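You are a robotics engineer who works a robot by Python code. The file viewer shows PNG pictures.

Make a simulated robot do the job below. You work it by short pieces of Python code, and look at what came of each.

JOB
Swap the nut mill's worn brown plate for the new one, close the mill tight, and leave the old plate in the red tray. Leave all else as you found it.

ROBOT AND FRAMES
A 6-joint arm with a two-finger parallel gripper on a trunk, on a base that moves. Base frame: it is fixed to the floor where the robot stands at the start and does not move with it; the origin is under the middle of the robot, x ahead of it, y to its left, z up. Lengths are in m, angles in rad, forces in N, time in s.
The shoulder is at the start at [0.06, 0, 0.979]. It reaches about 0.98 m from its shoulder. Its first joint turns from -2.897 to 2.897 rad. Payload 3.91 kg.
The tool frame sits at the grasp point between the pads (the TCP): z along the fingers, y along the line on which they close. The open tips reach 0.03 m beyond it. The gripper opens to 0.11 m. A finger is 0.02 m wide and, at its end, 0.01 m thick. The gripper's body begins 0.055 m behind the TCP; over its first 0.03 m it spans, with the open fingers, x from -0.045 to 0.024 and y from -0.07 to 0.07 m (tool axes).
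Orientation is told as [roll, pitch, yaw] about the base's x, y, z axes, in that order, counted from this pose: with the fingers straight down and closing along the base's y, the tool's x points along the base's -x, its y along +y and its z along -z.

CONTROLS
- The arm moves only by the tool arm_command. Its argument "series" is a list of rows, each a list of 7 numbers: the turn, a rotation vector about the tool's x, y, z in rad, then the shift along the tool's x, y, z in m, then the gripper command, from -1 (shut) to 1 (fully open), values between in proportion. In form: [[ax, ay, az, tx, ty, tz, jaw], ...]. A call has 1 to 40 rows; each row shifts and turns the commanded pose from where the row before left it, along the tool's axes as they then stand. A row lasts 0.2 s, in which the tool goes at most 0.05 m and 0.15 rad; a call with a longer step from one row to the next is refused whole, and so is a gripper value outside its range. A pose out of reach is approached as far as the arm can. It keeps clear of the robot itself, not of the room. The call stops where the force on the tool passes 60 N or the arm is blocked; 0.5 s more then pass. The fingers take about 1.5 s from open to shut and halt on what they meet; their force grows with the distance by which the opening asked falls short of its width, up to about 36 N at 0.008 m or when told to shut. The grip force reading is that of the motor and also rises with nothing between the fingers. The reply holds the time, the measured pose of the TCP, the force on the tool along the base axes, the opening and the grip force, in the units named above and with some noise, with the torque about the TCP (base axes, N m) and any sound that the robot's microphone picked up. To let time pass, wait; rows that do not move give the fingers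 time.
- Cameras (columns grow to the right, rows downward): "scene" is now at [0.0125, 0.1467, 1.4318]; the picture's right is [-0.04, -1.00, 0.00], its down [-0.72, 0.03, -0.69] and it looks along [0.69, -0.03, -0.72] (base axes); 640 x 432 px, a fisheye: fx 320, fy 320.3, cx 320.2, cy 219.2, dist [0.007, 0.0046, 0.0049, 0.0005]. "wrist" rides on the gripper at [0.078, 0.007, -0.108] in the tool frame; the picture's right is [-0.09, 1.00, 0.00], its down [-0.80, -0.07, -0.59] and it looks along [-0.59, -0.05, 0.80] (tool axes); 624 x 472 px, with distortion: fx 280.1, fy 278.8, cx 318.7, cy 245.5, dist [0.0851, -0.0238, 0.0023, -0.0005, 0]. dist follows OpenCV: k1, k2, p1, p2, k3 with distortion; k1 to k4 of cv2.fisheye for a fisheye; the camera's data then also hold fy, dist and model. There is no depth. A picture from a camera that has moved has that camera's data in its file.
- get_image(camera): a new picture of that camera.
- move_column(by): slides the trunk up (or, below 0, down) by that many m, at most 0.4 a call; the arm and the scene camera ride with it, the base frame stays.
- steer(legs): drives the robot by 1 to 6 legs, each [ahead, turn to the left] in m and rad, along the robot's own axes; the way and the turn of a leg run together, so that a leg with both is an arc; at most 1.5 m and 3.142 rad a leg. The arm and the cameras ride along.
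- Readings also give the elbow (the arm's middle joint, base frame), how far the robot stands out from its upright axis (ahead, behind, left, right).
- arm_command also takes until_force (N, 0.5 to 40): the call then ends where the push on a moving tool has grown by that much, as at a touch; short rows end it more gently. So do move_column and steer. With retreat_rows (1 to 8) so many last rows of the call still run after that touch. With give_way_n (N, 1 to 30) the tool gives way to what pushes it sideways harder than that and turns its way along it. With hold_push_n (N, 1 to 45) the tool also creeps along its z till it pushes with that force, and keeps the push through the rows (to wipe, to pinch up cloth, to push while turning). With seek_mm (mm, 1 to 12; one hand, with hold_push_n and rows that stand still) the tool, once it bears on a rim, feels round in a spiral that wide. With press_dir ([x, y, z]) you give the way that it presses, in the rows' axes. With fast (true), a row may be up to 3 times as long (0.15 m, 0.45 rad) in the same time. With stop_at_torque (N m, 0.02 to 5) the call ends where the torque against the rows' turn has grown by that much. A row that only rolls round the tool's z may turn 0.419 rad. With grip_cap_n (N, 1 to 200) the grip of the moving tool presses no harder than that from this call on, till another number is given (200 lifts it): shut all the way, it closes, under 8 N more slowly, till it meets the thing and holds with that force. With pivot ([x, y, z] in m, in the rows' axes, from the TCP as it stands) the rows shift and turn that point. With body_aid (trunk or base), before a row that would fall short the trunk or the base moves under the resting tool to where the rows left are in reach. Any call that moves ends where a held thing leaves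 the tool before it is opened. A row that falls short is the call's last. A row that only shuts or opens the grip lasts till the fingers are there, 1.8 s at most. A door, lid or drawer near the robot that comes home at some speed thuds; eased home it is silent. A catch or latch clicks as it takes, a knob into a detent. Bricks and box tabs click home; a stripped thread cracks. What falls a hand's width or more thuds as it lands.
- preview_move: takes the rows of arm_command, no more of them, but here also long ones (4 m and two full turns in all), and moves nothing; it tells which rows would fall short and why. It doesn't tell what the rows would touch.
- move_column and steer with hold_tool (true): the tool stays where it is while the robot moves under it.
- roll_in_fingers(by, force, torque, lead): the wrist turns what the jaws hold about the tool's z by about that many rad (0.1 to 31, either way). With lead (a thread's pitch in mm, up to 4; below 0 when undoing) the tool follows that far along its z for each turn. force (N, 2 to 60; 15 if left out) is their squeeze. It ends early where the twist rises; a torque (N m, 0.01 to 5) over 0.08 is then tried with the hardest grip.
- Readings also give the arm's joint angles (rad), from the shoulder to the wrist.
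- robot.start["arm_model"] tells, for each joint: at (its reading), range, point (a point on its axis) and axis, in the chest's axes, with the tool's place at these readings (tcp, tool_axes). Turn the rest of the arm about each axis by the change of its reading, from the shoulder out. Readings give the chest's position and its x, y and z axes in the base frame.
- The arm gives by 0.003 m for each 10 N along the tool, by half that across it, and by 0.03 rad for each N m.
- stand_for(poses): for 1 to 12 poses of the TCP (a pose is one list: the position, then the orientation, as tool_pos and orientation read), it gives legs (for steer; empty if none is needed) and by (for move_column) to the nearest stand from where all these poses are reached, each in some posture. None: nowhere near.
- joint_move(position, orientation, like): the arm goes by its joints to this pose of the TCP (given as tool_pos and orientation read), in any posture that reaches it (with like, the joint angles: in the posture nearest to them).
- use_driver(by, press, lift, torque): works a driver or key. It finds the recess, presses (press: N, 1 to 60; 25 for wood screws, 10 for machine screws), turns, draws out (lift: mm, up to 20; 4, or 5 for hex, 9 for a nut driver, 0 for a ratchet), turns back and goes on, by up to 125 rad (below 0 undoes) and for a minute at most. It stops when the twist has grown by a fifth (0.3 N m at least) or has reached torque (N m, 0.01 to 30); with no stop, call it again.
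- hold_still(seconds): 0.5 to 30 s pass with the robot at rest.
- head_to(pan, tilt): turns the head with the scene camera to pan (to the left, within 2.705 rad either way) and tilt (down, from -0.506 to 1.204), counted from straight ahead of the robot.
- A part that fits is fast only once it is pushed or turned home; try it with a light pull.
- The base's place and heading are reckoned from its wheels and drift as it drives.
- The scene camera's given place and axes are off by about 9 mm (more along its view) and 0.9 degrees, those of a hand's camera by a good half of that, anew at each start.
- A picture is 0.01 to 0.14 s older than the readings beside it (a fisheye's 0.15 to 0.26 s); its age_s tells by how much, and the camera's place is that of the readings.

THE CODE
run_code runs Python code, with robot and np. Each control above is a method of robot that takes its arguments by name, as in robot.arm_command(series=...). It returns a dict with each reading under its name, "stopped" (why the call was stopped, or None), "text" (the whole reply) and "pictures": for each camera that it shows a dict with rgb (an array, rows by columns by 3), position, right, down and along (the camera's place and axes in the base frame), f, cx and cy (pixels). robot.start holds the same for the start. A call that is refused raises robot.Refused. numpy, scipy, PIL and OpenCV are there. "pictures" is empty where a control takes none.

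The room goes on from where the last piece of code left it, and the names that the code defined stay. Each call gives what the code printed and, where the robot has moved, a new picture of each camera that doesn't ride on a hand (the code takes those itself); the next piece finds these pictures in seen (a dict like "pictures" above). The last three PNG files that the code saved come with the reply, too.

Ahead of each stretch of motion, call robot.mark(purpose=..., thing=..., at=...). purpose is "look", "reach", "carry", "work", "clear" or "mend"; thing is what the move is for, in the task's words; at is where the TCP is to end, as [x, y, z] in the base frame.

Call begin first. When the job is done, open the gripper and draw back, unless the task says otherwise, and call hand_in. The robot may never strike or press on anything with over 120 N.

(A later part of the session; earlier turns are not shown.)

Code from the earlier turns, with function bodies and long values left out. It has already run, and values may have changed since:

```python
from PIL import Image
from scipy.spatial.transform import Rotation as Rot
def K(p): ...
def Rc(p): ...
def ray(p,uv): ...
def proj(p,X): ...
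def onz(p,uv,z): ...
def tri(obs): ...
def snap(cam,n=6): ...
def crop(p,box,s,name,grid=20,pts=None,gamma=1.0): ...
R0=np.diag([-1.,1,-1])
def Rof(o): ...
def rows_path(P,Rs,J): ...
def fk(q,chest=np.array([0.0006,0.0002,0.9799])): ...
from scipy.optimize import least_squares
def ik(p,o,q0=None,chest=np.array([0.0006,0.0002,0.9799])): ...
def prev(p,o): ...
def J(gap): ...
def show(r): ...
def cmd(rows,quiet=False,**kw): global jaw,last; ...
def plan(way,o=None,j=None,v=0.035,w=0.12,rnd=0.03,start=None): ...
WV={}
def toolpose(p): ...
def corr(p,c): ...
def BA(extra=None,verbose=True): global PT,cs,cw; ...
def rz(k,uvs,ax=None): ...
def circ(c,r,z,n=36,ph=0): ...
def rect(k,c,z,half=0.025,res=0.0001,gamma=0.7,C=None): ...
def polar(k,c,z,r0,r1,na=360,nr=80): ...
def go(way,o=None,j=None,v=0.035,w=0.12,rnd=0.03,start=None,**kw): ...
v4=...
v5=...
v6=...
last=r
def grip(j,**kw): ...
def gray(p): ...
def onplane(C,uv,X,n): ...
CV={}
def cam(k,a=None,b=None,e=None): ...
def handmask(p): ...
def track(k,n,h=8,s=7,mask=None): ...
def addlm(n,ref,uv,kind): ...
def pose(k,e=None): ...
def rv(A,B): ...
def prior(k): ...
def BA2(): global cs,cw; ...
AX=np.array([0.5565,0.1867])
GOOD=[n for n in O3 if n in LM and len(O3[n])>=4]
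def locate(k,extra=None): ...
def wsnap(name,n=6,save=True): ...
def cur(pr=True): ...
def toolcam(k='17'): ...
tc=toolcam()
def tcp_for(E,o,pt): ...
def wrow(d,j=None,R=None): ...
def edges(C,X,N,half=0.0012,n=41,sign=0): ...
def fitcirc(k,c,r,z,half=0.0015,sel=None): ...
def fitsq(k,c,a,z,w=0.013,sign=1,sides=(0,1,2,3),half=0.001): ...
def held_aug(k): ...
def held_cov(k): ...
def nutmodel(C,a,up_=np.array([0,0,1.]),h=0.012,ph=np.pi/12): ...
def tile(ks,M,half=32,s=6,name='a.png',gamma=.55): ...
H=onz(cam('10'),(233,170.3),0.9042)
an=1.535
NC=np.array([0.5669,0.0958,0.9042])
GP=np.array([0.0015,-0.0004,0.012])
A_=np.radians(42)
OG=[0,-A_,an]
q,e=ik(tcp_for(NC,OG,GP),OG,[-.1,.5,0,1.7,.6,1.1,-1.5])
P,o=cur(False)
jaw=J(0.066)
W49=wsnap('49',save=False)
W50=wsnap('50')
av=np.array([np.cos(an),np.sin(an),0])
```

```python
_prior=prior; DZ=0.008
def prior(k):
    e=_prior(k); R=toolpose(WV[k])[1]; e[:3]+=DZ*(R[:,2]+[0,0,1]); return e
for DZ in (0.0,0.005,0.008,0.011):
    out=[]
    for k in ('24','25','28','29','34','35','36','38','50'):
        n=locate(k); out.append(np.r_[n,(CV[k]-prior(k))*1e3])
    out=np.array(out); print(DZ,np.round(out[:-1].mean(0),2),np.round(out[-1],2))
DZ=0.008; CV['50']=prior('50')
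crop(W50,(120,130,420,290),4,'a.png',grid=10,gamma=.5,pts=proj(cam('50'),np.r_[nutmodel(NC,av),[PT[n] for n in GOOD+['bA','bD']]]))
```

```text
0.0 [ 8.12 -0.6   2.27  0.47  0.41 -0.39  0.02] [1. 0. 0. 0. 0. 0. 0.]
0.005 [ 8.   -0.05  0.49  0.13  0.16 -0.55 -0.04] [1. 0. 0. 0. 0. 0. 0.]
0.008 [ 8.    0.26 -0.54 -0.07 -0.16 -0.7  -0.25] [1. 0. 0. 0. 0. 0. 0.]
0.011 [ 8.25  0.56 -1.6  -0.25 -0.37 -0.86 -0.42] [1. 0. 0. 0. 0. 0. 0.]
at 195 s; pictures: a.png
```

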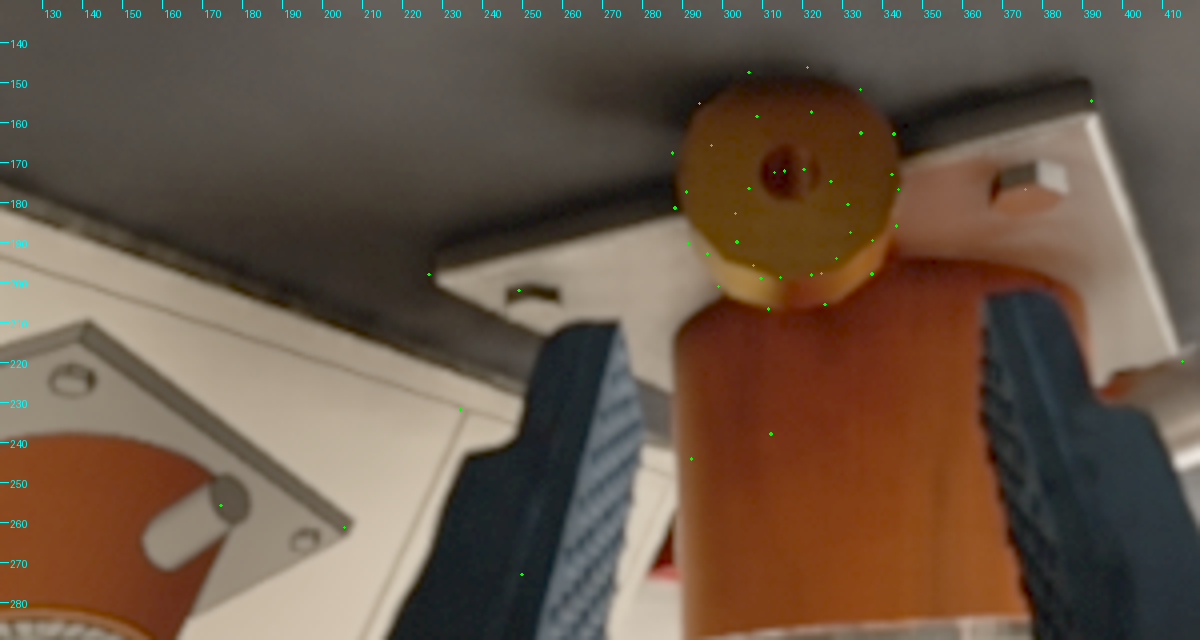

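```python
DZ=0.0068
_rows_path=rows_path
def rows_path(P,Rs,J_): return _rows_path([p-DZ*R[:,2] for p,R in zip(P,Rs)],Rs,J_)
CV['50']=prior('50')
H=onplane(cam('50'),(317,172.5),NC-av*.006,av); print(H+av*.006,NC)
NG=H+av*.006
r=go([tcp_for(NG+[0,-0.010,0.022],OG,GP),tcp_for(NG,OG,GP)],OG,v=0.005,until_force=3,rnd=0.005)
W51=wsnap('51',save=False); S51=snap('scene'); P,R=pose('51')
H=onplane(cam('51'),(321,228),NG-av*.006,av); print(P+R@GP)
crop(W51,(260,170,380,290),8,'a.png',grid=10,gamma=.5,pts=proj(cam('51'),nutmodel(P+R@GP,av)[list(range(12))+[36]]))
crop(S51,(300,160,420,235),8,'b.png',grid=10,gamma=.6)
```

```text
[0.5662 0.0958 0.9037] [0.5669 0.0958 0.9042]
{'stopped': "stopped in row 10: the force on the tool changed by as much as was asked; the commanded pose now lies on the row's line, as far along as the tool got", 't': 197.8, 'tool_pos': [0.5674, 0.0834, 0.9132], 'orientation': [-0.003, -0.738, 1.538], 'contact_force': [0.1, -0.7, 0.9], 'moment': [0.01, 0.01, 0.04], 'finger_gap': 0.0457, 'grip_force': 0.1}
['joint angles: [0.108, 0.503, 0.0, 1.892, 0.895, 1.035, -2.238]', "joints allow a turn about the tool's z of: [5.236, -0.698]", "stopped in row 10: the force on the tool changed by as much as was asked; the commanded pose now lies on the row's line, as far along as the tool got"]
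est [0.5674 0.0877 0.9162] [-0.0031 -0.7378  1.5384] landmarks 1
[0.5681 0.0947 0.9063]
at 198 s; pictures: scene, a.png, b.png
```

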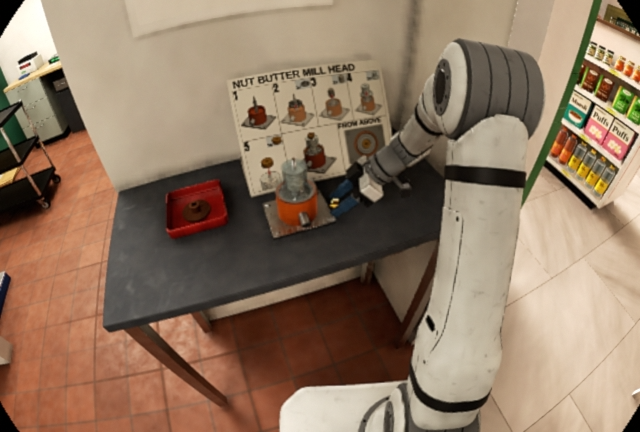

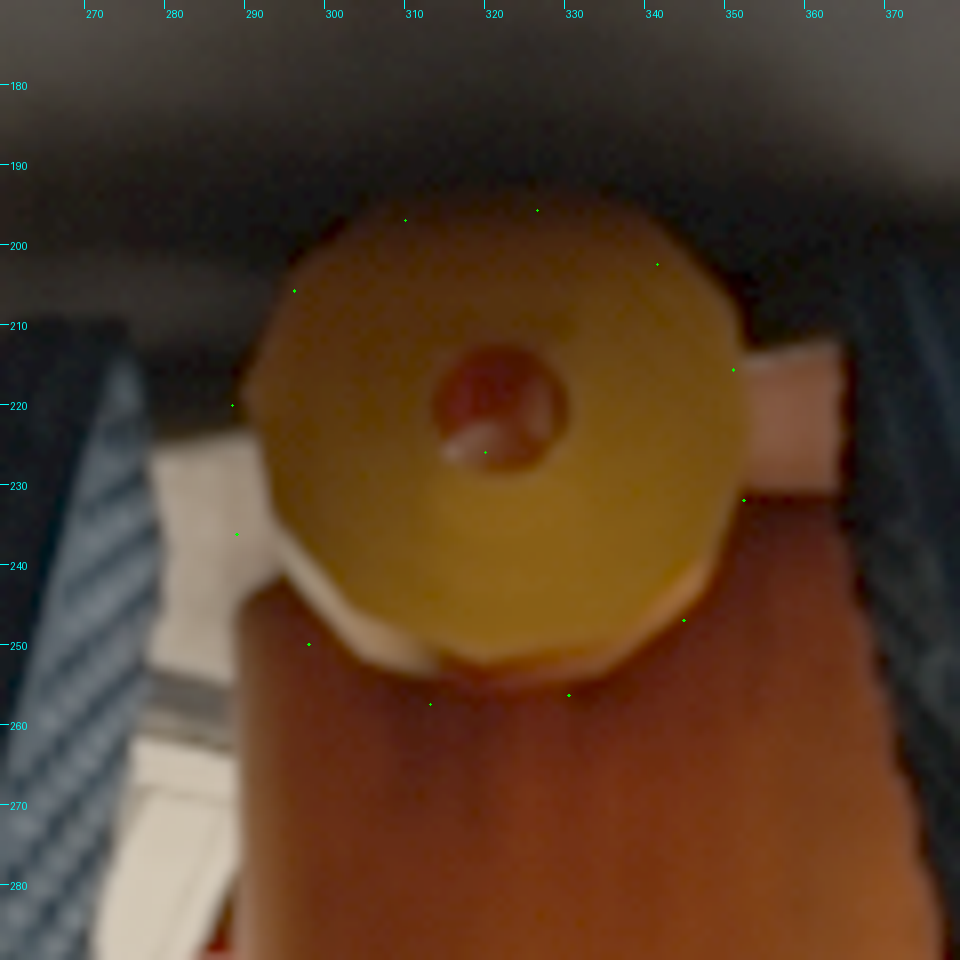

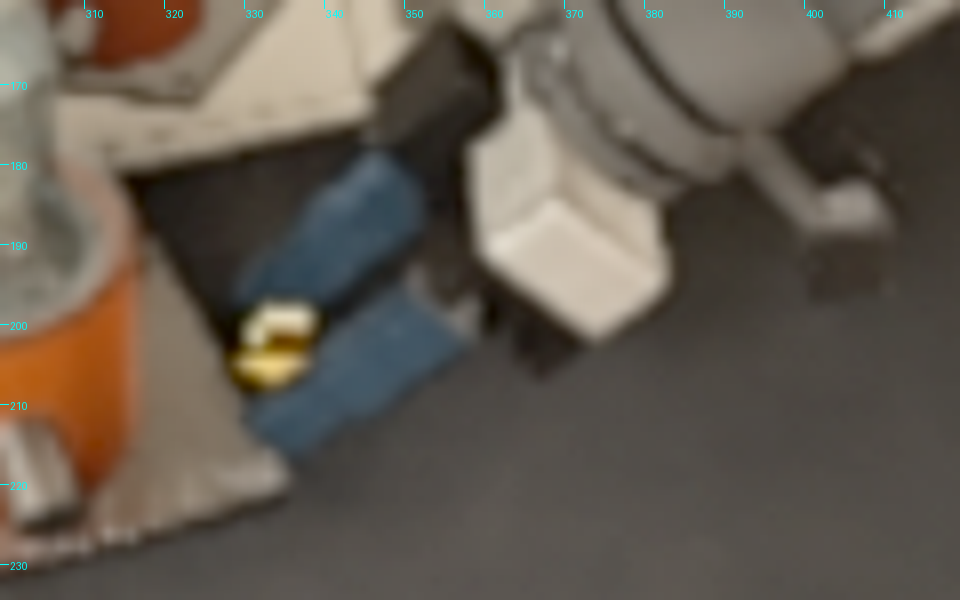

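```python
grip(-1)
W52=wsnap('52',save=False); P,R=pose('52')
crop(W52,(270,175,370,275),7,'a.png',grid=10,gamma=.5)
OS=[0,np.pi/2-0.738,1.9]
robot.mark(purpose="carry",thing="the mill's brass nut",at=list(map(float,tcp_for([*AX,1.046],OS,GP))))
if 0.027<last['finger_gap']<0.033:
    go(P+[0,-0.008,0.05],[-0.003,-0.738,1.538],v=0.014)
    W53=wsnap('53',save=False); S53=snap('scene')
    crop(W53,(270,175,370,275),7,'b.png',grid=10,gamma=.5)
    crop(S53,(300,150,420,225),8,'c.png',grid=10,gamma=.6)
```

```text
{'stopped': None, 't': 198.8, 'tool_pos': [0.5668, 0.0843, 0.9144], 'orientation': [-0.003, -0.735, 1.538], 'contact_force': [-0.1, 0.3, 1.4], 'moment': [0.03, -0.04, 0.01], 'finger_gap': 0.0293, 'grip_force': 35.5}
['mean force: [0.15, 0.09, 0.54]', 'joint angles: [0.106, 0.499, 0.0, 1.895, 0.895, 1.033, -2.236]', "joints allow a turn about the tool's z of: [5.236, -0.698]"]
{'stopped': None, 't': 200.3, 'tool_pos': [0.5685, 0.0754, 0.9634], 'orientation': [-0.003, -0.738, 1.537], 'contact_force': [0.4, 0.5, -1.1], 'moment': [0.03, 0.0, -0.05], 'finger_gap': 0.0291, 'grip_force': 36.5}
['joint angles: [0.124, 0.428, 0.0, 1.847, 0.838, 1.119, -2.142]', "joints allow a turn about the tool's z of: [5.061, -0.873]"]
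est [0.5688 0.0798 0.9673] [-0.0043 -0.7361  1.5385] landmarks 3
at 200 s; pictures: scene, a.png, b.png, c.png
```

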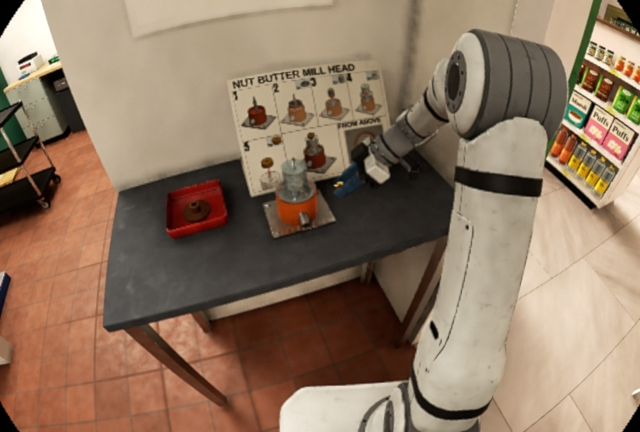

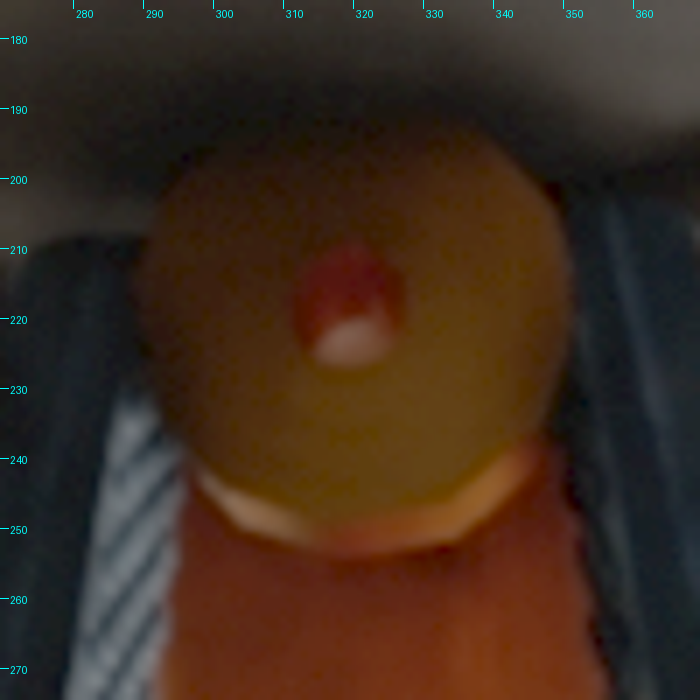

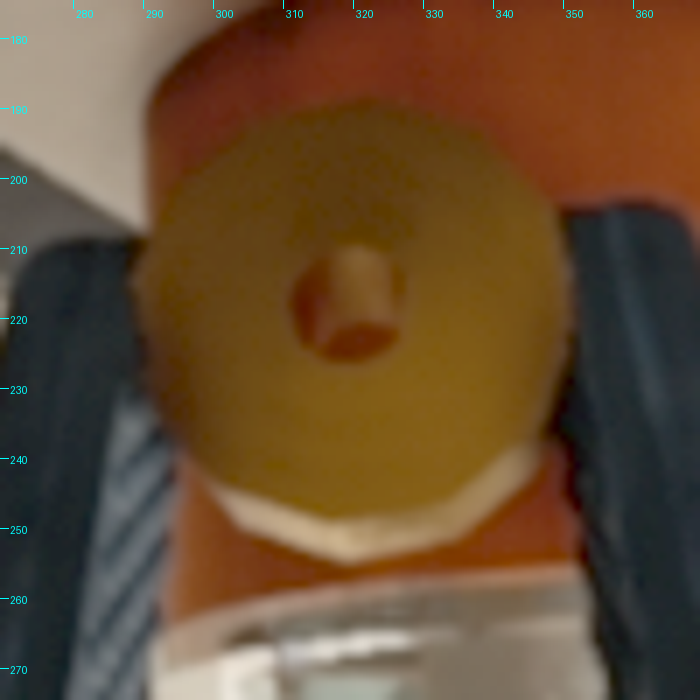

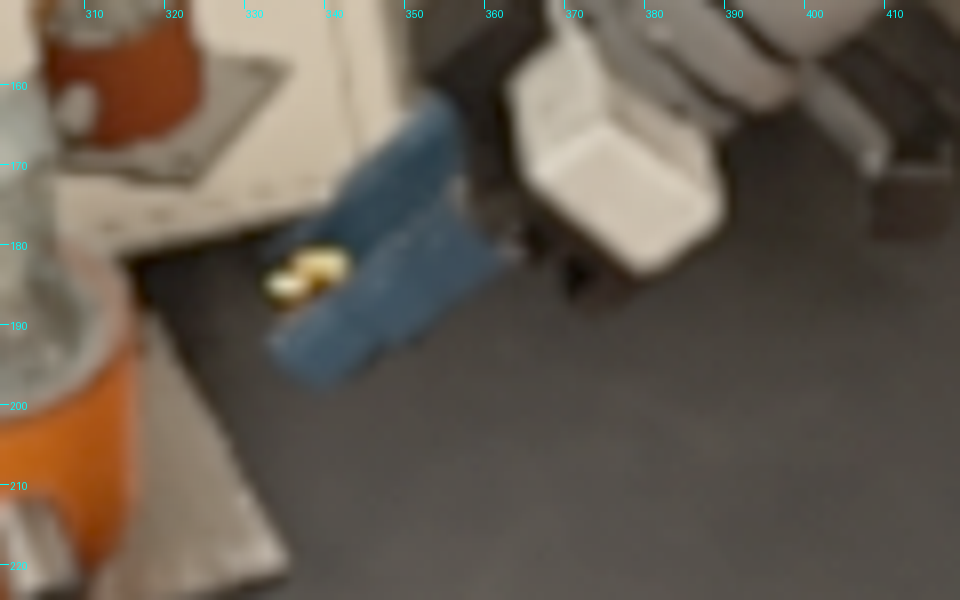

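```python
def nut_in_tool(uv,depth=0.1436):
    d=ray(tc,uv); return tc['position']+d*depth/(d@tc['along'])
NT=nut_in_tool((319.3,217.8)); b=0.86; at=np.array([-np.sin(b),0,np.cos(b)]); GP2=NT+at*.006; NB=NT+at*.0175; print(NT,GP2,NB)
OS=[0,b,1.9]
P,o=cur(False)
rows=plan([[P[0],P[1],1.105],tcp_for([*AX,1.10],OS,GP2),tcp_for([*AX,1.072],OS,GP2)],OS,w=0.10,rnd=0.05,start=(P,o))
print(len(rows),robot.preview_move(series=rows)['text'])
cmd(rows); cur()
W54=wsnap('54'); S54=snap('scene'); P,R=pose('54'); print('collar end',P+R@NB)
crop(W54,(270,175,370,275),9,'a.png',grid=10,gamma=.6,pts=proj(cam('54'),[PT['stud'],P+R@NT,P+R@NB]))
crop(S54,(240,110,340,210),9,'c.png',grid=10,gamma=.8)
```

```text
[ 0.006  -0.0008  0.0159] [ 0.0015 -0.0008  0.0198] [-0.0072 -0.0008  0.0273]
22 every row is in reach
{'stopped': None, 't': 205.1, 'tool_pos': [0.5489, 0.2068, 1.0802], 'orientation': [0.002, 0.859, 1.901], 'contact_force': [-0.3, 0.9, -1.0], 'moment': [0.0, 0.01, 0.0], 'finger_gap': 0.0291, 'grip_force': 35.8}
['joint angles: [-0.679, 0.449, 0.0, 1.52, -0.789, 1.557, -1.049]', "joints allow a turn about the tool's z of: [4.014, -1.92]"]
est [0.5496 0.2011 1.0842] [0.0043 0.8571 1.9008] landmarks 10
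collar end [0.5553 0.1863 1.0609]
at 205 s; pictures: scene, w.png, a.png, c.png
```

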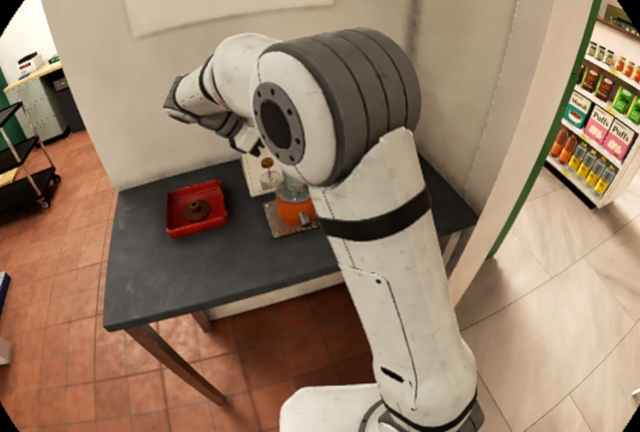

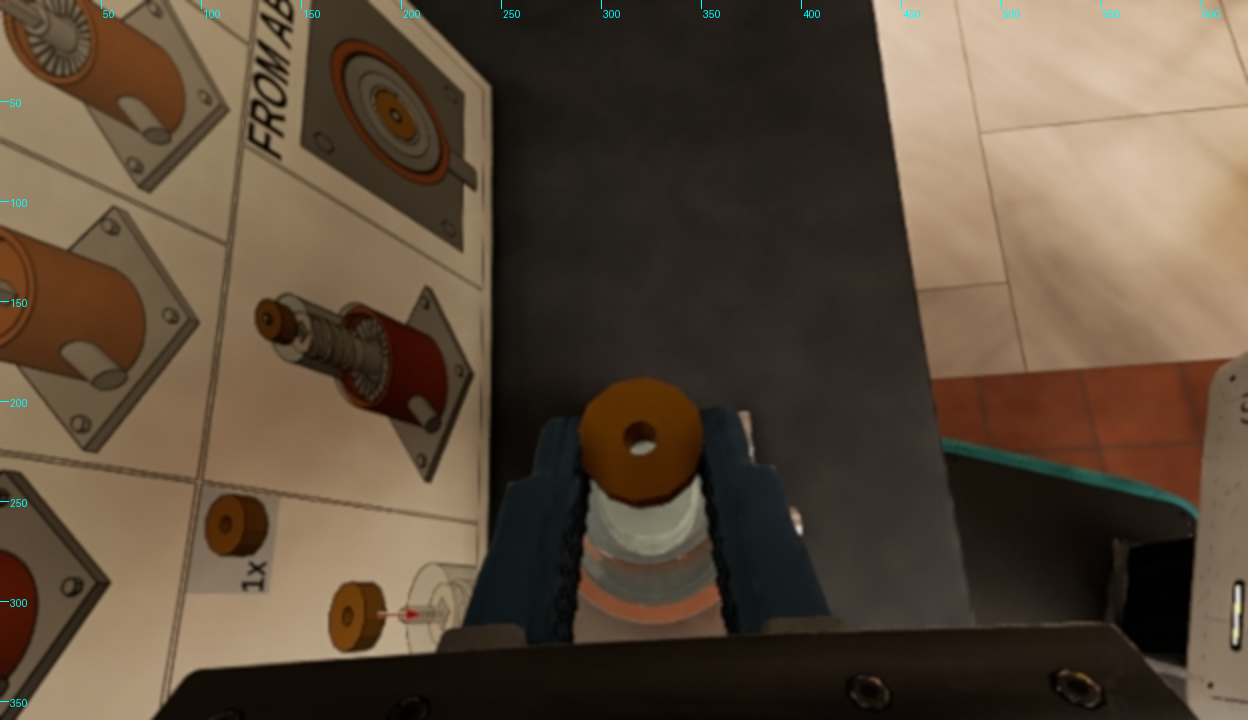

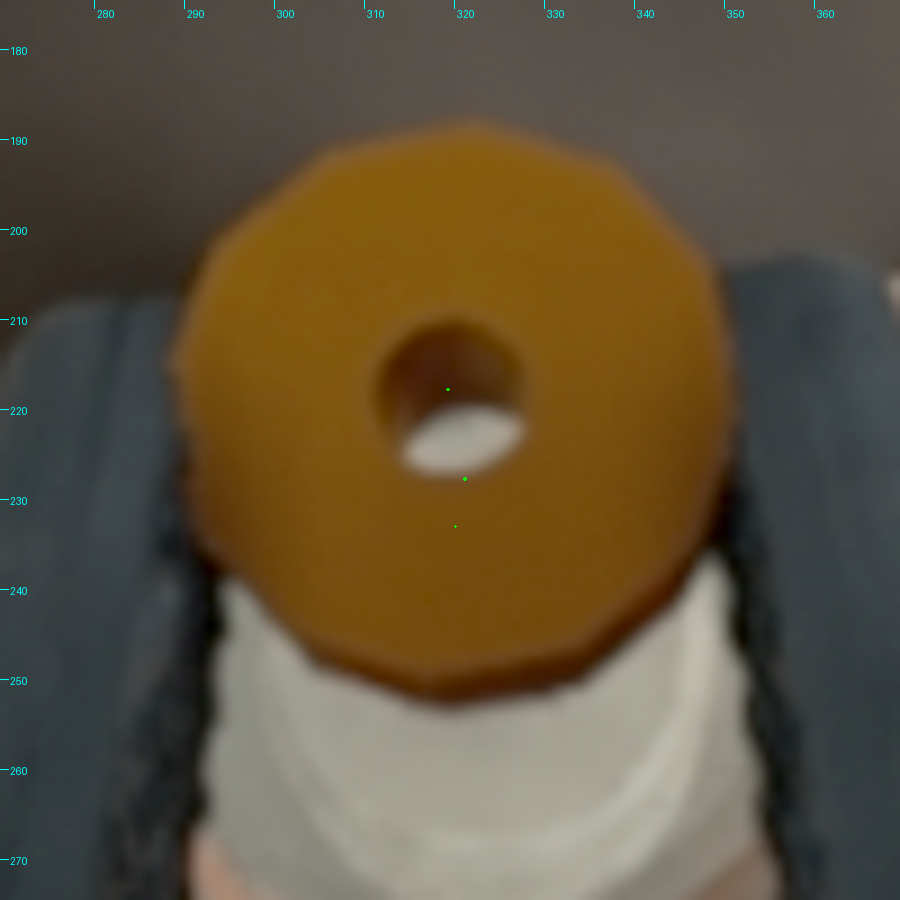

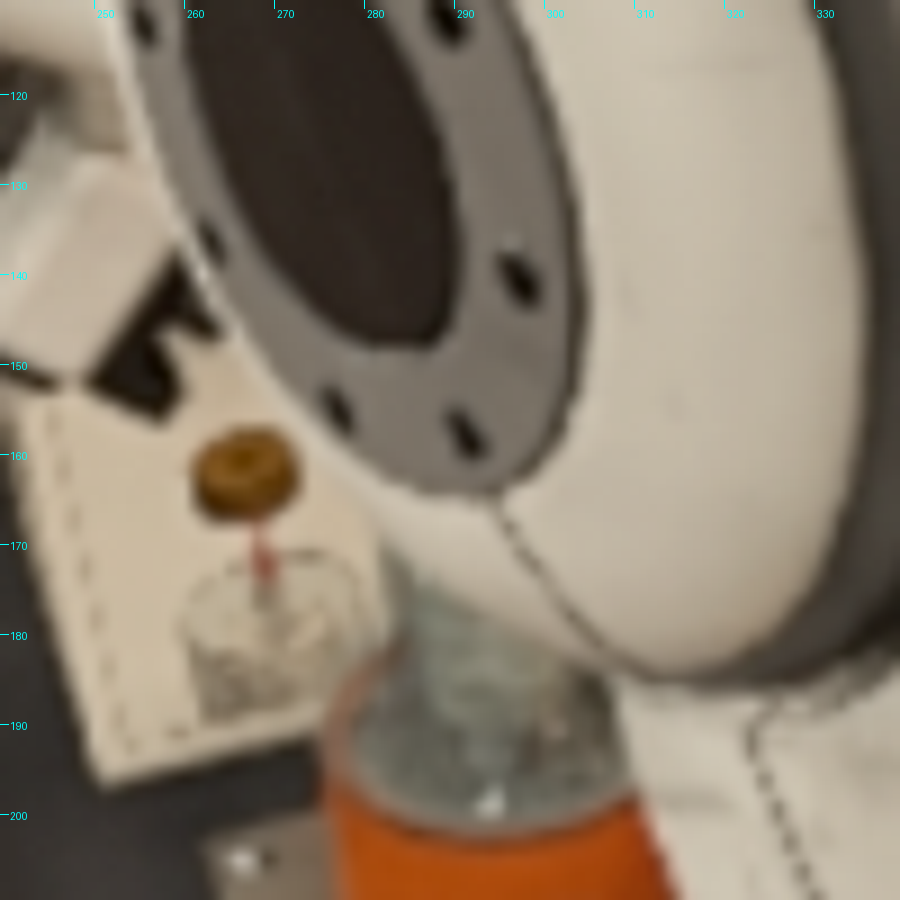

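```python
def fitnut(C,top,bot,x0):
    top=np.array(top)
    def model(x):
        R=Rot.from_rotvec(x[3:6]).as_matrix(); t=-np.arange(12)*np.pi/6; ring=.016*np.c_[np.cos(t),np.sin(t),0*t]
        return x[:3]+ring@R.T,x[:3]+(ring-[0,0,.012])@R.T,R
    def f(x):
        a,b_,R=model(x); return np.r_[(proj(C,a)-top).ravel(),(proj(C,b_[list(bot)])-np.array(list(bot.values()))).ravel()]
    d=onz(C,top[0],x0[2])-x0
    s=least_squares(f,np.r_[x0,0,0,np.arctan2(d[1],d[0])],x_scale=[.001]*3+[.03]*3); R=model(s.x)[2]
    return s.x[:3],R[:,2],np.arctan2(R[1,0],R[0,0]),np.sqrt((s.fun**2).mean())
top=[(322.2,188),(337.7,192.8),(348.5,204.5),(351.3,220.5),(345.8,235.7),(333.3,246.3),(317.2,249.5),(302,244),(291.5,231.3),(288.7,215),(293.7,200.6),(306,190.8)]
c,u,ph,e=fitnut(cam('54'),top,{6:(319,253.5),5:(334,250.3),7:(304.8,248.5),4:(345.5,241)},P+R@NT); print(c,u,ph,e,c-u*.0175,proj(cam('54'),c-u*.0175))
print((CV['54']-prior('54'))*1e3)
tl=np.array([np.cos(1.9),np.sin(1.9)])
print(fitcirc('54',AX,.0165,1.0205,sel=lambda N:N[:,:2]@tl>0.4))
crop(W54,(270,225,380,325),9,'a.png',grid=10,gamma=.9,pts=proj(cam('54'),np.r_[circ(AX,.0165,1.0205),circ(AX,.0272,1.0295),circ(AX,.0387,.959),circ(AX,.046,.959)]))
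```

```text
[0.5547 0.1872 1.0812] [-0.0024  0.0434  0.9991] -1.3899871652941505 0.41534065601118064 [0.5548 0.1865 1.0637] [321.7933 226.829 ]
[-0.548  -0.628   0.5428  0.133   0.4092 -1.954 ]
(array([0.5562, 0.1873, 0.0166]), np.int64(33), np.float64(0.21381351140080732))
at 205 s; pictures: a.png
```

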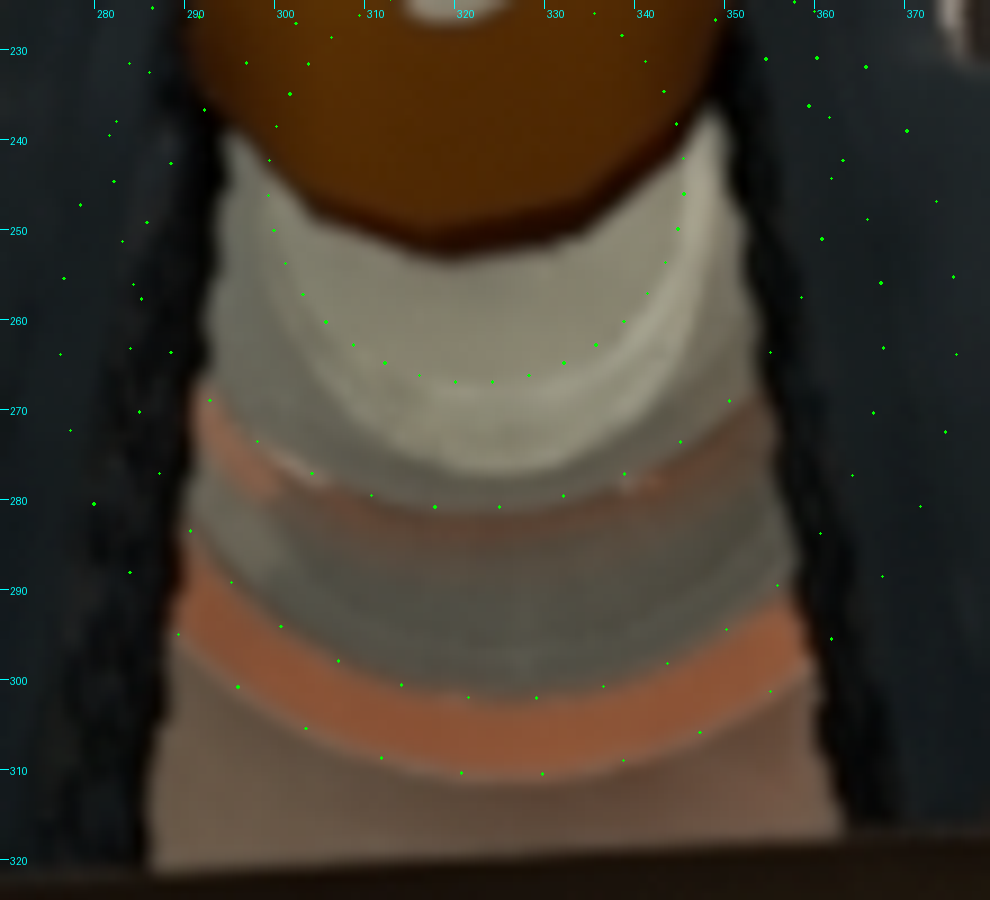

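```python
for k,v in (('4',v4),('5',v5),('6',v6)):
    s=least_squares(lambda x:np.linalg.norm(onz(cam(k),v,x[2])[:,:2]-x[:2],axis=1)-.016,[*AX,1.045],gtol=1e-15); print(k,s.x,rz(k,v)[0])
P,R=pose('54'); NT=R.T@(c-P); ut=R.T@u; NB=NT-ut*.0175; print(NT,ut)
Rl=Rot.from_rotvec(np.cross(u,[0,0,1])*0.85).as_matrix()@R; OS=Rot.from_matrix(Rl@R0).as_euler('xyz'); print(OS)
AXN=np.array([0.5563,0.1870])
go(tcp_for([*AXN,1.0535],OS,NB),OS,v=0.003,until_force=2)
W55=wsnap('55',save=False); P,R=pose('55'); print('collar end',P+R@NB,R@ut)
print(fitcirc('55',AX,.0165,1.0205,sel=lambda N:N[:,:2]@tl>0.5))
crop(W55,(270,175,380,325),7,'a.png',grid=10,gamma=.7,pts=proj(cam('55'),np.r_[circ(AX,.0165,1.0205),circ(AX,.0272,1.0295),circ(AX,.046,.959),[PT['stud'],P+R@NT,P+R@NB]]))
```

```text
4 [0.5567 0.1864 1.0463] [0.0159 1.0469]
5 [0.557  0.1861 1.0459] [0.0158 1.047 ]
6 [0.557  0.1854 1.0497] [0.0163 1.0477]
[ 0.0074 -0.0004  0.0132] [ 0.7279 -0.0088 -0.6856]
[-0.0104  0.8216  1.8899]
{'stopped': None, 't': 206.5, 'tool_pos': [0.5493, 0.2065, 1.0707], 'orientation': [-0.01, 0.829, 1.89], 'contact_force': [0.5, -0.1, -0.6], 'moment': [0.03, -0.02, 0.02], 'finger_gap': 0.0291, 'grip_force': 35.7}
['joint angles: [-0.67, 0.449, 0.0, 1.534, -0.77, 1.522, -1.038]', "joints allow a turn about the tool's z of: [4.014, -1.92]"]
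est [0.5511 0.2005 1.0744] [-0.01    0.8267  1.889 ] landmarks 10
collar end [0.5563 0.1865 1.0534] [-0.0017  0.0115  0.9999]
(array([0.5566, 0.1866, 0.017 ]), np.int64(30), np.float64(0.14639261550168647))
at 207 s; pictures: scene, a.png
```

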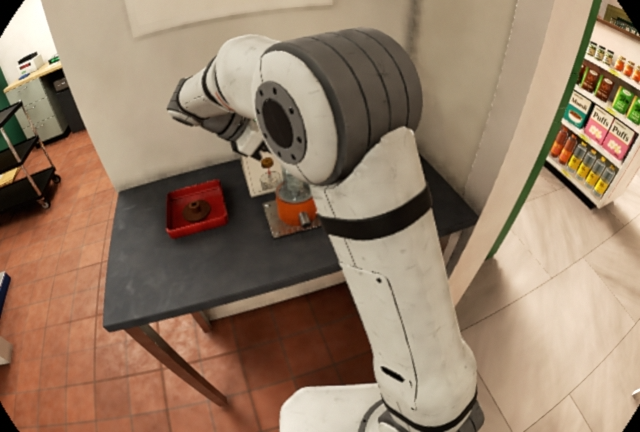

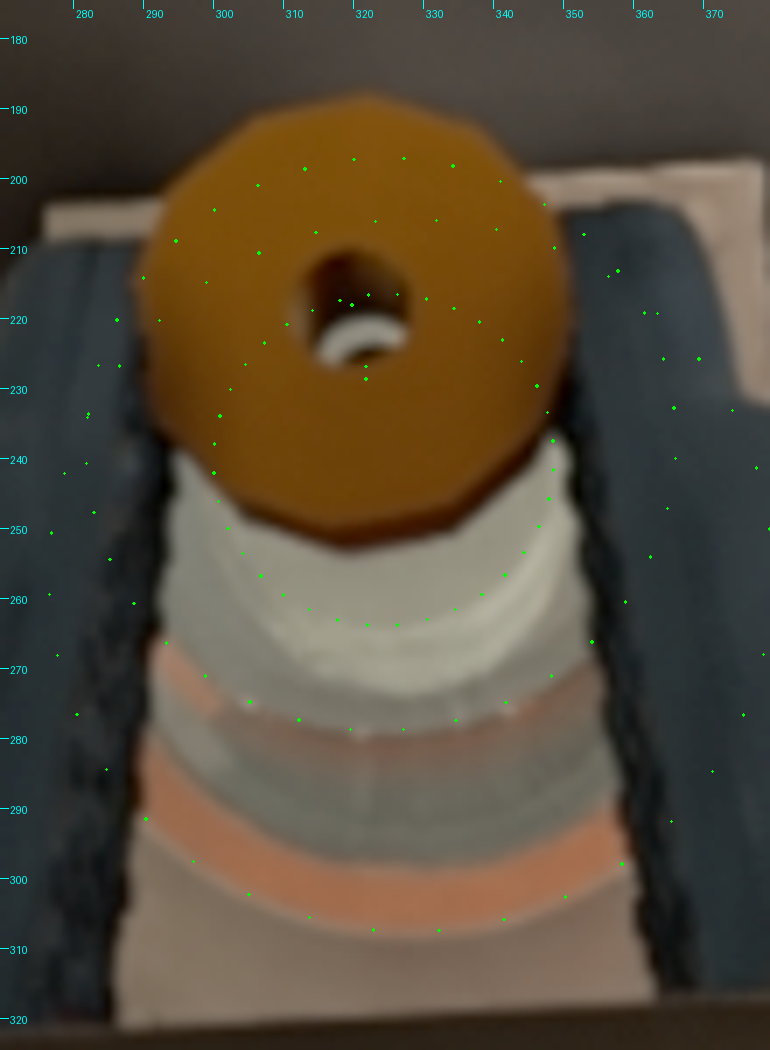

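```python
P,o=cur(False); P1=P+[-0.0002,0.0003,-0.001]
r=go([P1,P1+[0,0,-0.021]],o,v=0.002,rnd=0.0005,start=(P,o),until_force=2.5)
W56=wsnap('56',save=False); P,R=pose('56'); print('collar end',P+R@NB,'top',P+R@NT)
crop(W56,(270,175,380,285),8,'a.png',grid=10,gamma=.7,pts=proj(cam('56'),[PT['stud'],P+R@NT,P+R@NB]))
```

```text
{'stopped': "stopped in row 7: the force on the tool changed by as much as was asked; the commanded pose now lies on the row's line, as far along as the tool got", 't': 208.4, 'tool_pos': [0.5496, 0.2063, 1.0644], 'orientation': [-0.012, 0.83, 1.89], 'contact_force': [0.9, -1.3, -0.4], 'moment': [-0.02, 0.03, -0.01], 'finger_gap': 0.0291, 'grip_force': 35.9}
['joint angles: [-0.67, 0.454, 0.0, 1.543, -0.771, 1.513, -1.028]', "joints allow a turn about the tool's z of: [4.014, -1.92]", "stopped in row 7: the force on the tool changed by as much as was asked; the commanded pose now lies on the row's line, as far along as the tool got"]
est [0.5512 0.2011 1.0686] [-0.0104  0.8278  1.8889] landmarks 10
collar end [0.5564 0.1871 1.0477] top [0.5563 0.1873 1.0652]
at 208 s; pictures: scene, a.png
```

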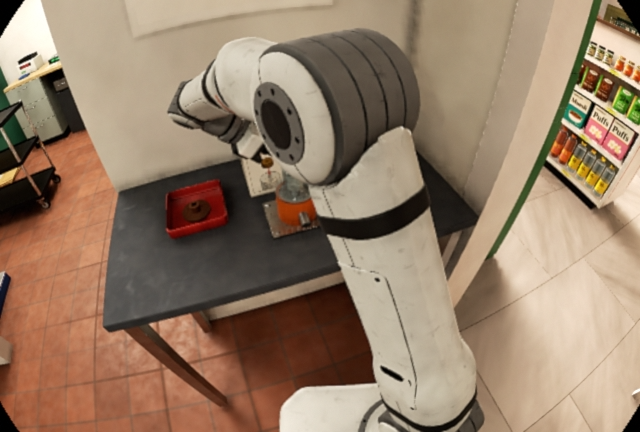

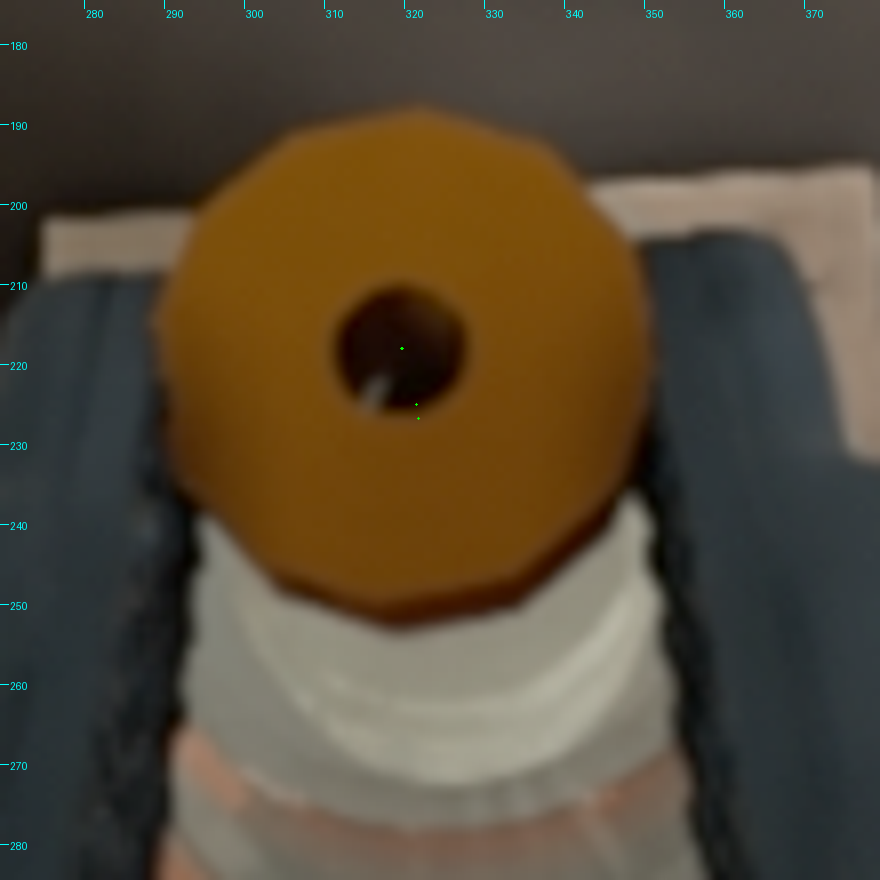

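```python
P,o=cur(False); P1=P+[0.0001,-0.0005,-0.0004]
r=go([P1,P1+[0,0,-0.016]],o,v=0.002,rnd=0.0002,start=(P,o),until_force=4)
W57=wsnap('57',save=False); P,R=pose('57'); print('collar end',P+R@NB,'top',P+R@NT)
crop(W57,(270,175,380,285),8,'a.png',grid=10,gamma=.7,pts=proj(cam('57'),[PT['stud'],P+R@NT,P+R@NB]))
```

```text
{'stopped': "stopped in row 4: the force on the tool changed by as much as was asked; the commanded pose now lies on the row's line, as far along as the tool got", 't': 209.7, 'tool_pos': [0.5503, 0.206, 1.0634], 'orientation': [-0.01, 0.828, 1.89], 'contact_force': [0.1, 0.3, -1.3], 'moment': [0.01, -0.03, 0.02], 'finger_gap': 0.0291, 'grip_force': 36.2}
['joint angles: [-0.668, 0.452, 0.0, 1.546, -0.77, 1.51, -1.028]', "joints allow a turn about the tool's z of: [4.014, -1.92]", "stopped in row 4: the force on the tool changed by as much as was asked; the commanded pose now lies on the row's line, as far along as the tool got"]
est [0.5511 0.2002 1.0677] [-0.0094  0.8265  1.8894] landmarks 10
collar end [0.5563 0.1862 1.0467] top [0.5562 0.1864 1.0642]
at 210 s; pictures: scene, a.png
```

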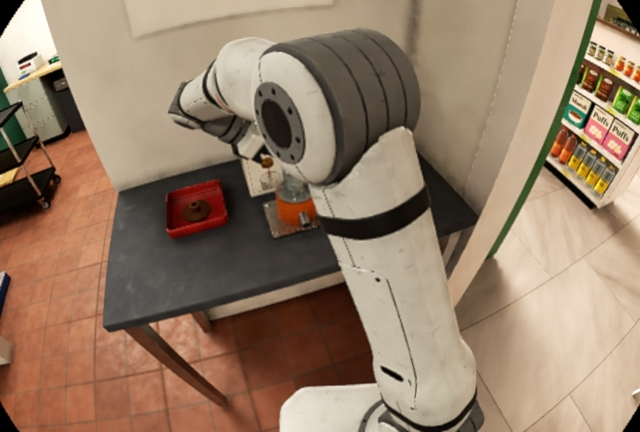

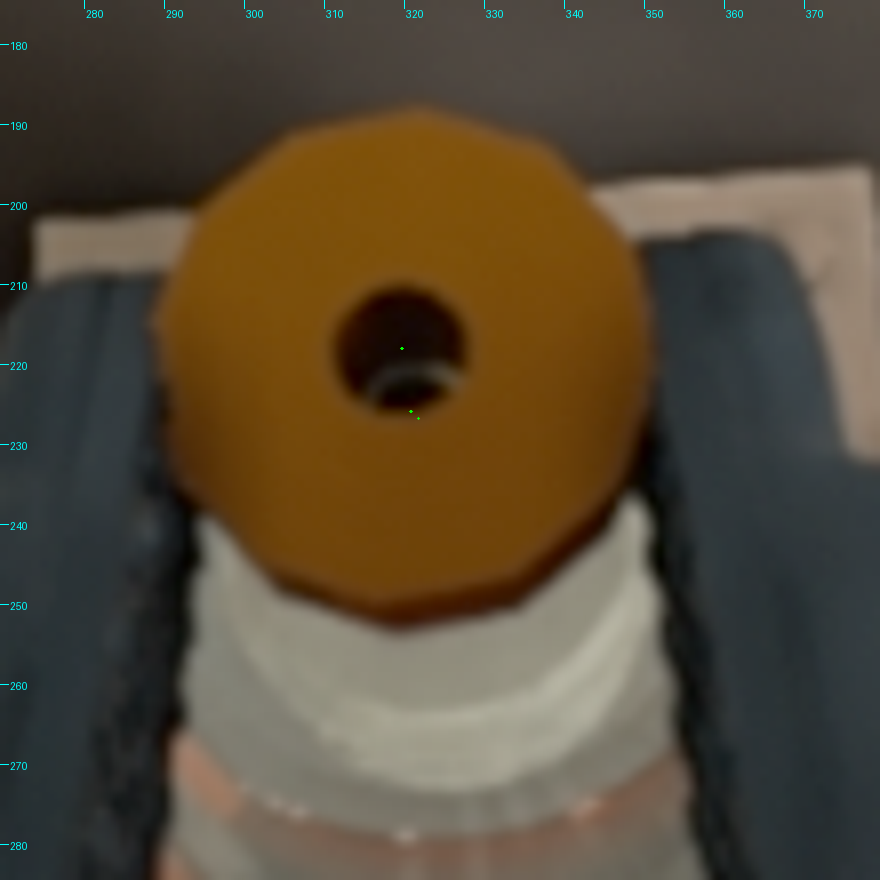

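```python
W57=wsnap('57',n=16,save=False)
ims=[]
for k in ('55','56','57'):
    P,R=pose(k); B=P+R@NB
    crop(WV[k],(307,207,333,233),16,'/tmp/t.bmp',grid=5,gamma=.5,pts=proj(cam(k),np.r_[circ(B,.0043,B[2],24)])); ims.append(np.array(Image.open('/tmp/t.bmp')))
    print(k,B,fitcirc(k,AX,.0165,1.0205,sel=lambda N:N[:,:2]@tl>0.5),fitcirc(k,AX,.046,.959,sel=lambda N:N[:,:2]@tl>0.8))
Image.fromarray(np.hstack(ims)).save('a.png')
crop(W49,(290,170,350,230),12,'b.png',grid=10,gamma=.8)
```

```text
55 [0.5563 0.1865 1.0534] (array([0.5566, 0.1866, 0.017 ]), np.int64(30), np.float64(0.14639261550168647)) (array([0.5571, 0.1839, 0.0495]), np.int64(6), np.float64(0.06927912385544174))
56 [0.5564 0.1871 1.0477] (array([0.5576, 0.1855, 0.0184]), np.int64(27), np.float64(0.15442803311042572)) (array([0.5567, 0.1862, 0.0474]), np.int64(6), np.float64(0.020687002367444918))
57 [0.5563 0.1862 1.0467] (array([0.5569, 0.1865, 0.0172]), np.int64(29), np.float64(0.08535360824531851)) (array([0.5568, 0.1864, 0.0472]), np.int64(6), np.float64(0.0319204911581987))
at 210 s; pictures: a.png, b.png
```

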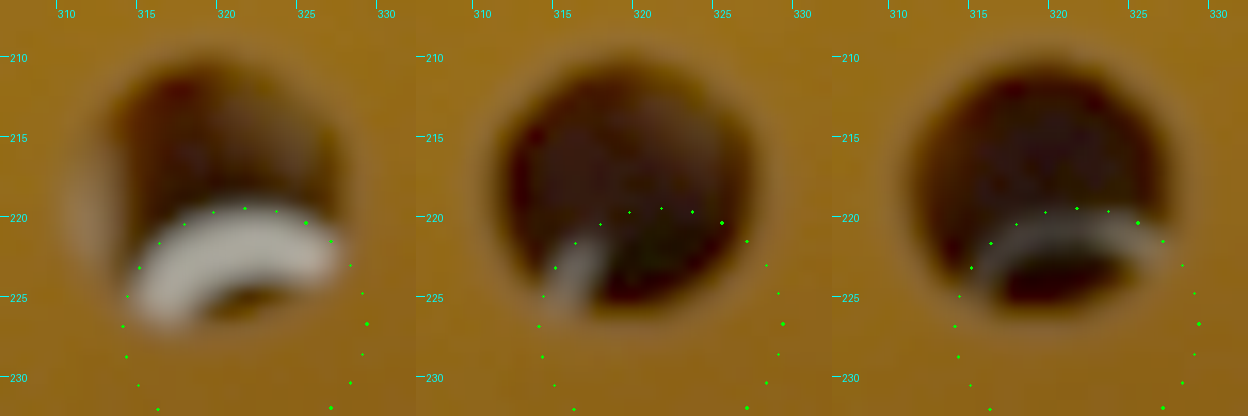

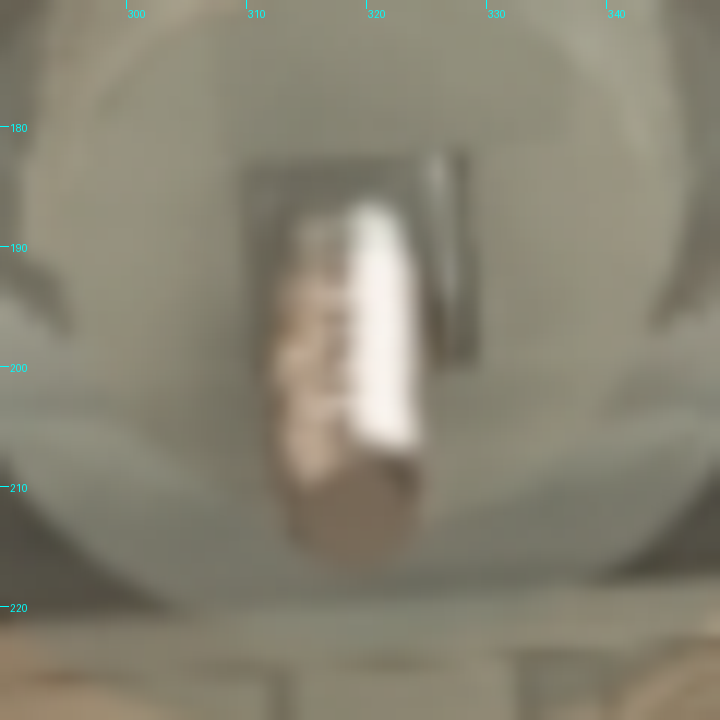

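```python
P,o=cur(False); R=Rof(o); dn=R.T@[0,0,-1.]
r=cmd([[0,0,0,0,0,0,-1.]]*3,hold_push_n=6,seek_mm=1.5,press_dir=list(map(float,dn))); print(r['text'])
W58=wsnap('58',save=False); P,R=pose('58'); print('collar end',P+R@NB,'top',P+R@NT)
crop(W58,(270,175,380,285),8,'a.png',grid=10,gamma=.7,pts=proj(cam('58'),[PT['stud'],P+R@NT,P+R@NB]))
```

```text
{'stopped': 'stopped in row 3: it sank and bears again, or is held from two sides; the commanded pose is now the measured one', 't': 215.1, 'tool_pos': [0.5494, 0.2049, 1.0503], 'orientation': [-0.012, 0.83, 1.884], 'contact_force': [-0.3, 3.2, -3.3], 'moment': [-0.09, -0.03, 0.07], 'finger_gap': 0.029, 'grip_force': 35.8}
['mean force: [0.53, -2.0, 3.01]', 'joint angles: [-0.668, 0.464, 0.0, 1.567, -0.773, 1.489, -1.0]', "joints allow a turn about the tool's z of: [4.014, -1.92]", 'the tool went since the first touch: [0.0001, -0.0001, 0.0001]', 'stopped in row 3: it sank and bears again, or is held from two sides; the commanded pose is now the measured one']
t: 215.1
tool_pos: [0.5494, 0.2049, 1.0503]
orientation: [-0.012, 0.83, 1.884]
contact_force: [-0.3, 3.2, -3.3]
mean force: [0.53, -2.0, 3.01]
moment: [-0.09, -0.03, 0.07]
finger_gap: 0.029
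grip_force: 35.8
joint angles: [-0.668, 0.464, 0.0, 1.567, -0.773, 1.489, -1.0]
elbow: [0.2277, 0.132, 1.32]
joints allow a turn about the tool's z of: [4.014, -1.92]
the tool went since the first touch: [0.0001, -0.0001, 0.0001]
trunk travel left (down, up): [-0.404, 0.206]
robot x, y, heading: [-0.0023, 0.0018, 0.003]
stands out: [0.595, 0.26, 0.413, 0.263]
chest position: [0.0009, 0.0006, 0.9798]
chest axes: [[1.0, 0.0, -0.0003], [0.0, 1.0, -0.0004], [0.0003, 0.0004, 1.0]]
head pan, tilt: [-0.037, 0.808]
stopped in row 3: it sank and bears again, or is held from two sides; the commanded pose is now the measured one
collar end [0.5562 0.1857 1.0328] top [0.5561 0.1859 1.0503]
at 215 s; pictures: scene, a.png
```

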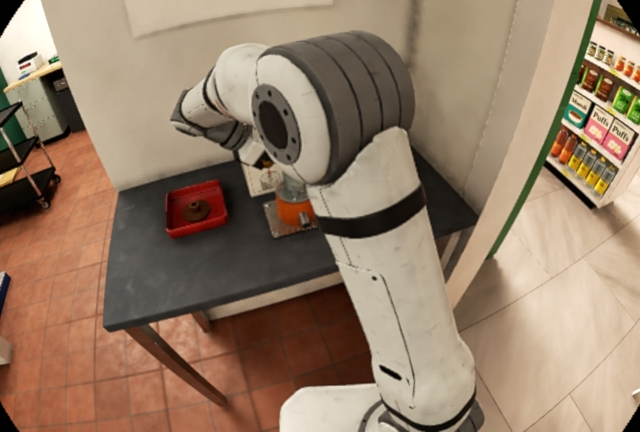

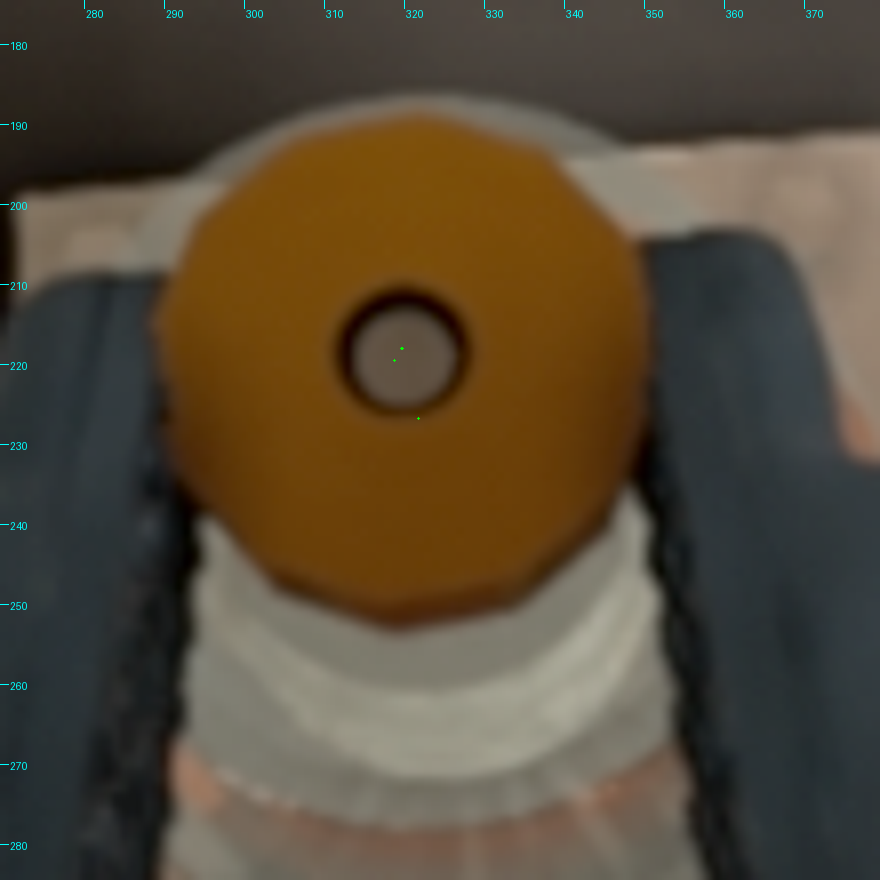

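```python
robot.mark(purpose="reach",thing="the mill's brass nut",at=[*AX,1.061])
grip(J(0.046),quiet=True)
W59=wsnap('59',save=False)
P,o=cur(); yw=1.885
go([[0.5545,0.1925,1.066],[*AX,1.061]],[0,0,yw],w=0.1,rnd=0.01)
W60=wsnap('60',save=False); S60=snap('scene'); P,R=pose('60')
crop(W60,(260,170,380,280),8,'a.png',grid=10,gamma=.8,pts=proj(cam('60'),[PT['stud'],P+R@[0,-.0004,P[2]-1.0497]]))
crop(S60,(250,120,340,210),9,'c.png',grid=10,gamma=.8)
```

```text
est [0.5508 0.1993 1.0538] [-0.0125  0.8284  1.8831] landmarks 9
{'stopped': None, 't': 218.6, 'tool_pos': [0.5562, 0.1887, 1.0603], 'orientation': [-0.003, 0.004, 1.886], 'contact_force': [0.1, -0.2, -0.3], 'moment': [-0.02, 0.02, 0.03], 'finger_gap': 0.046, 'grip_force': 0.1}
['joint angles: [-0.363, 0.332, 0.0, 1.555, -0.003, 1.25, -1.524]', "joints allow a turn about the tool's z of: [4.538, -1.396]"]
est [0.5567 0.1867 1.0615] [-0.0041  0.0034  1.888 ] landmarks 9
at 219 s; pictures: scene, a.png, c.png
```

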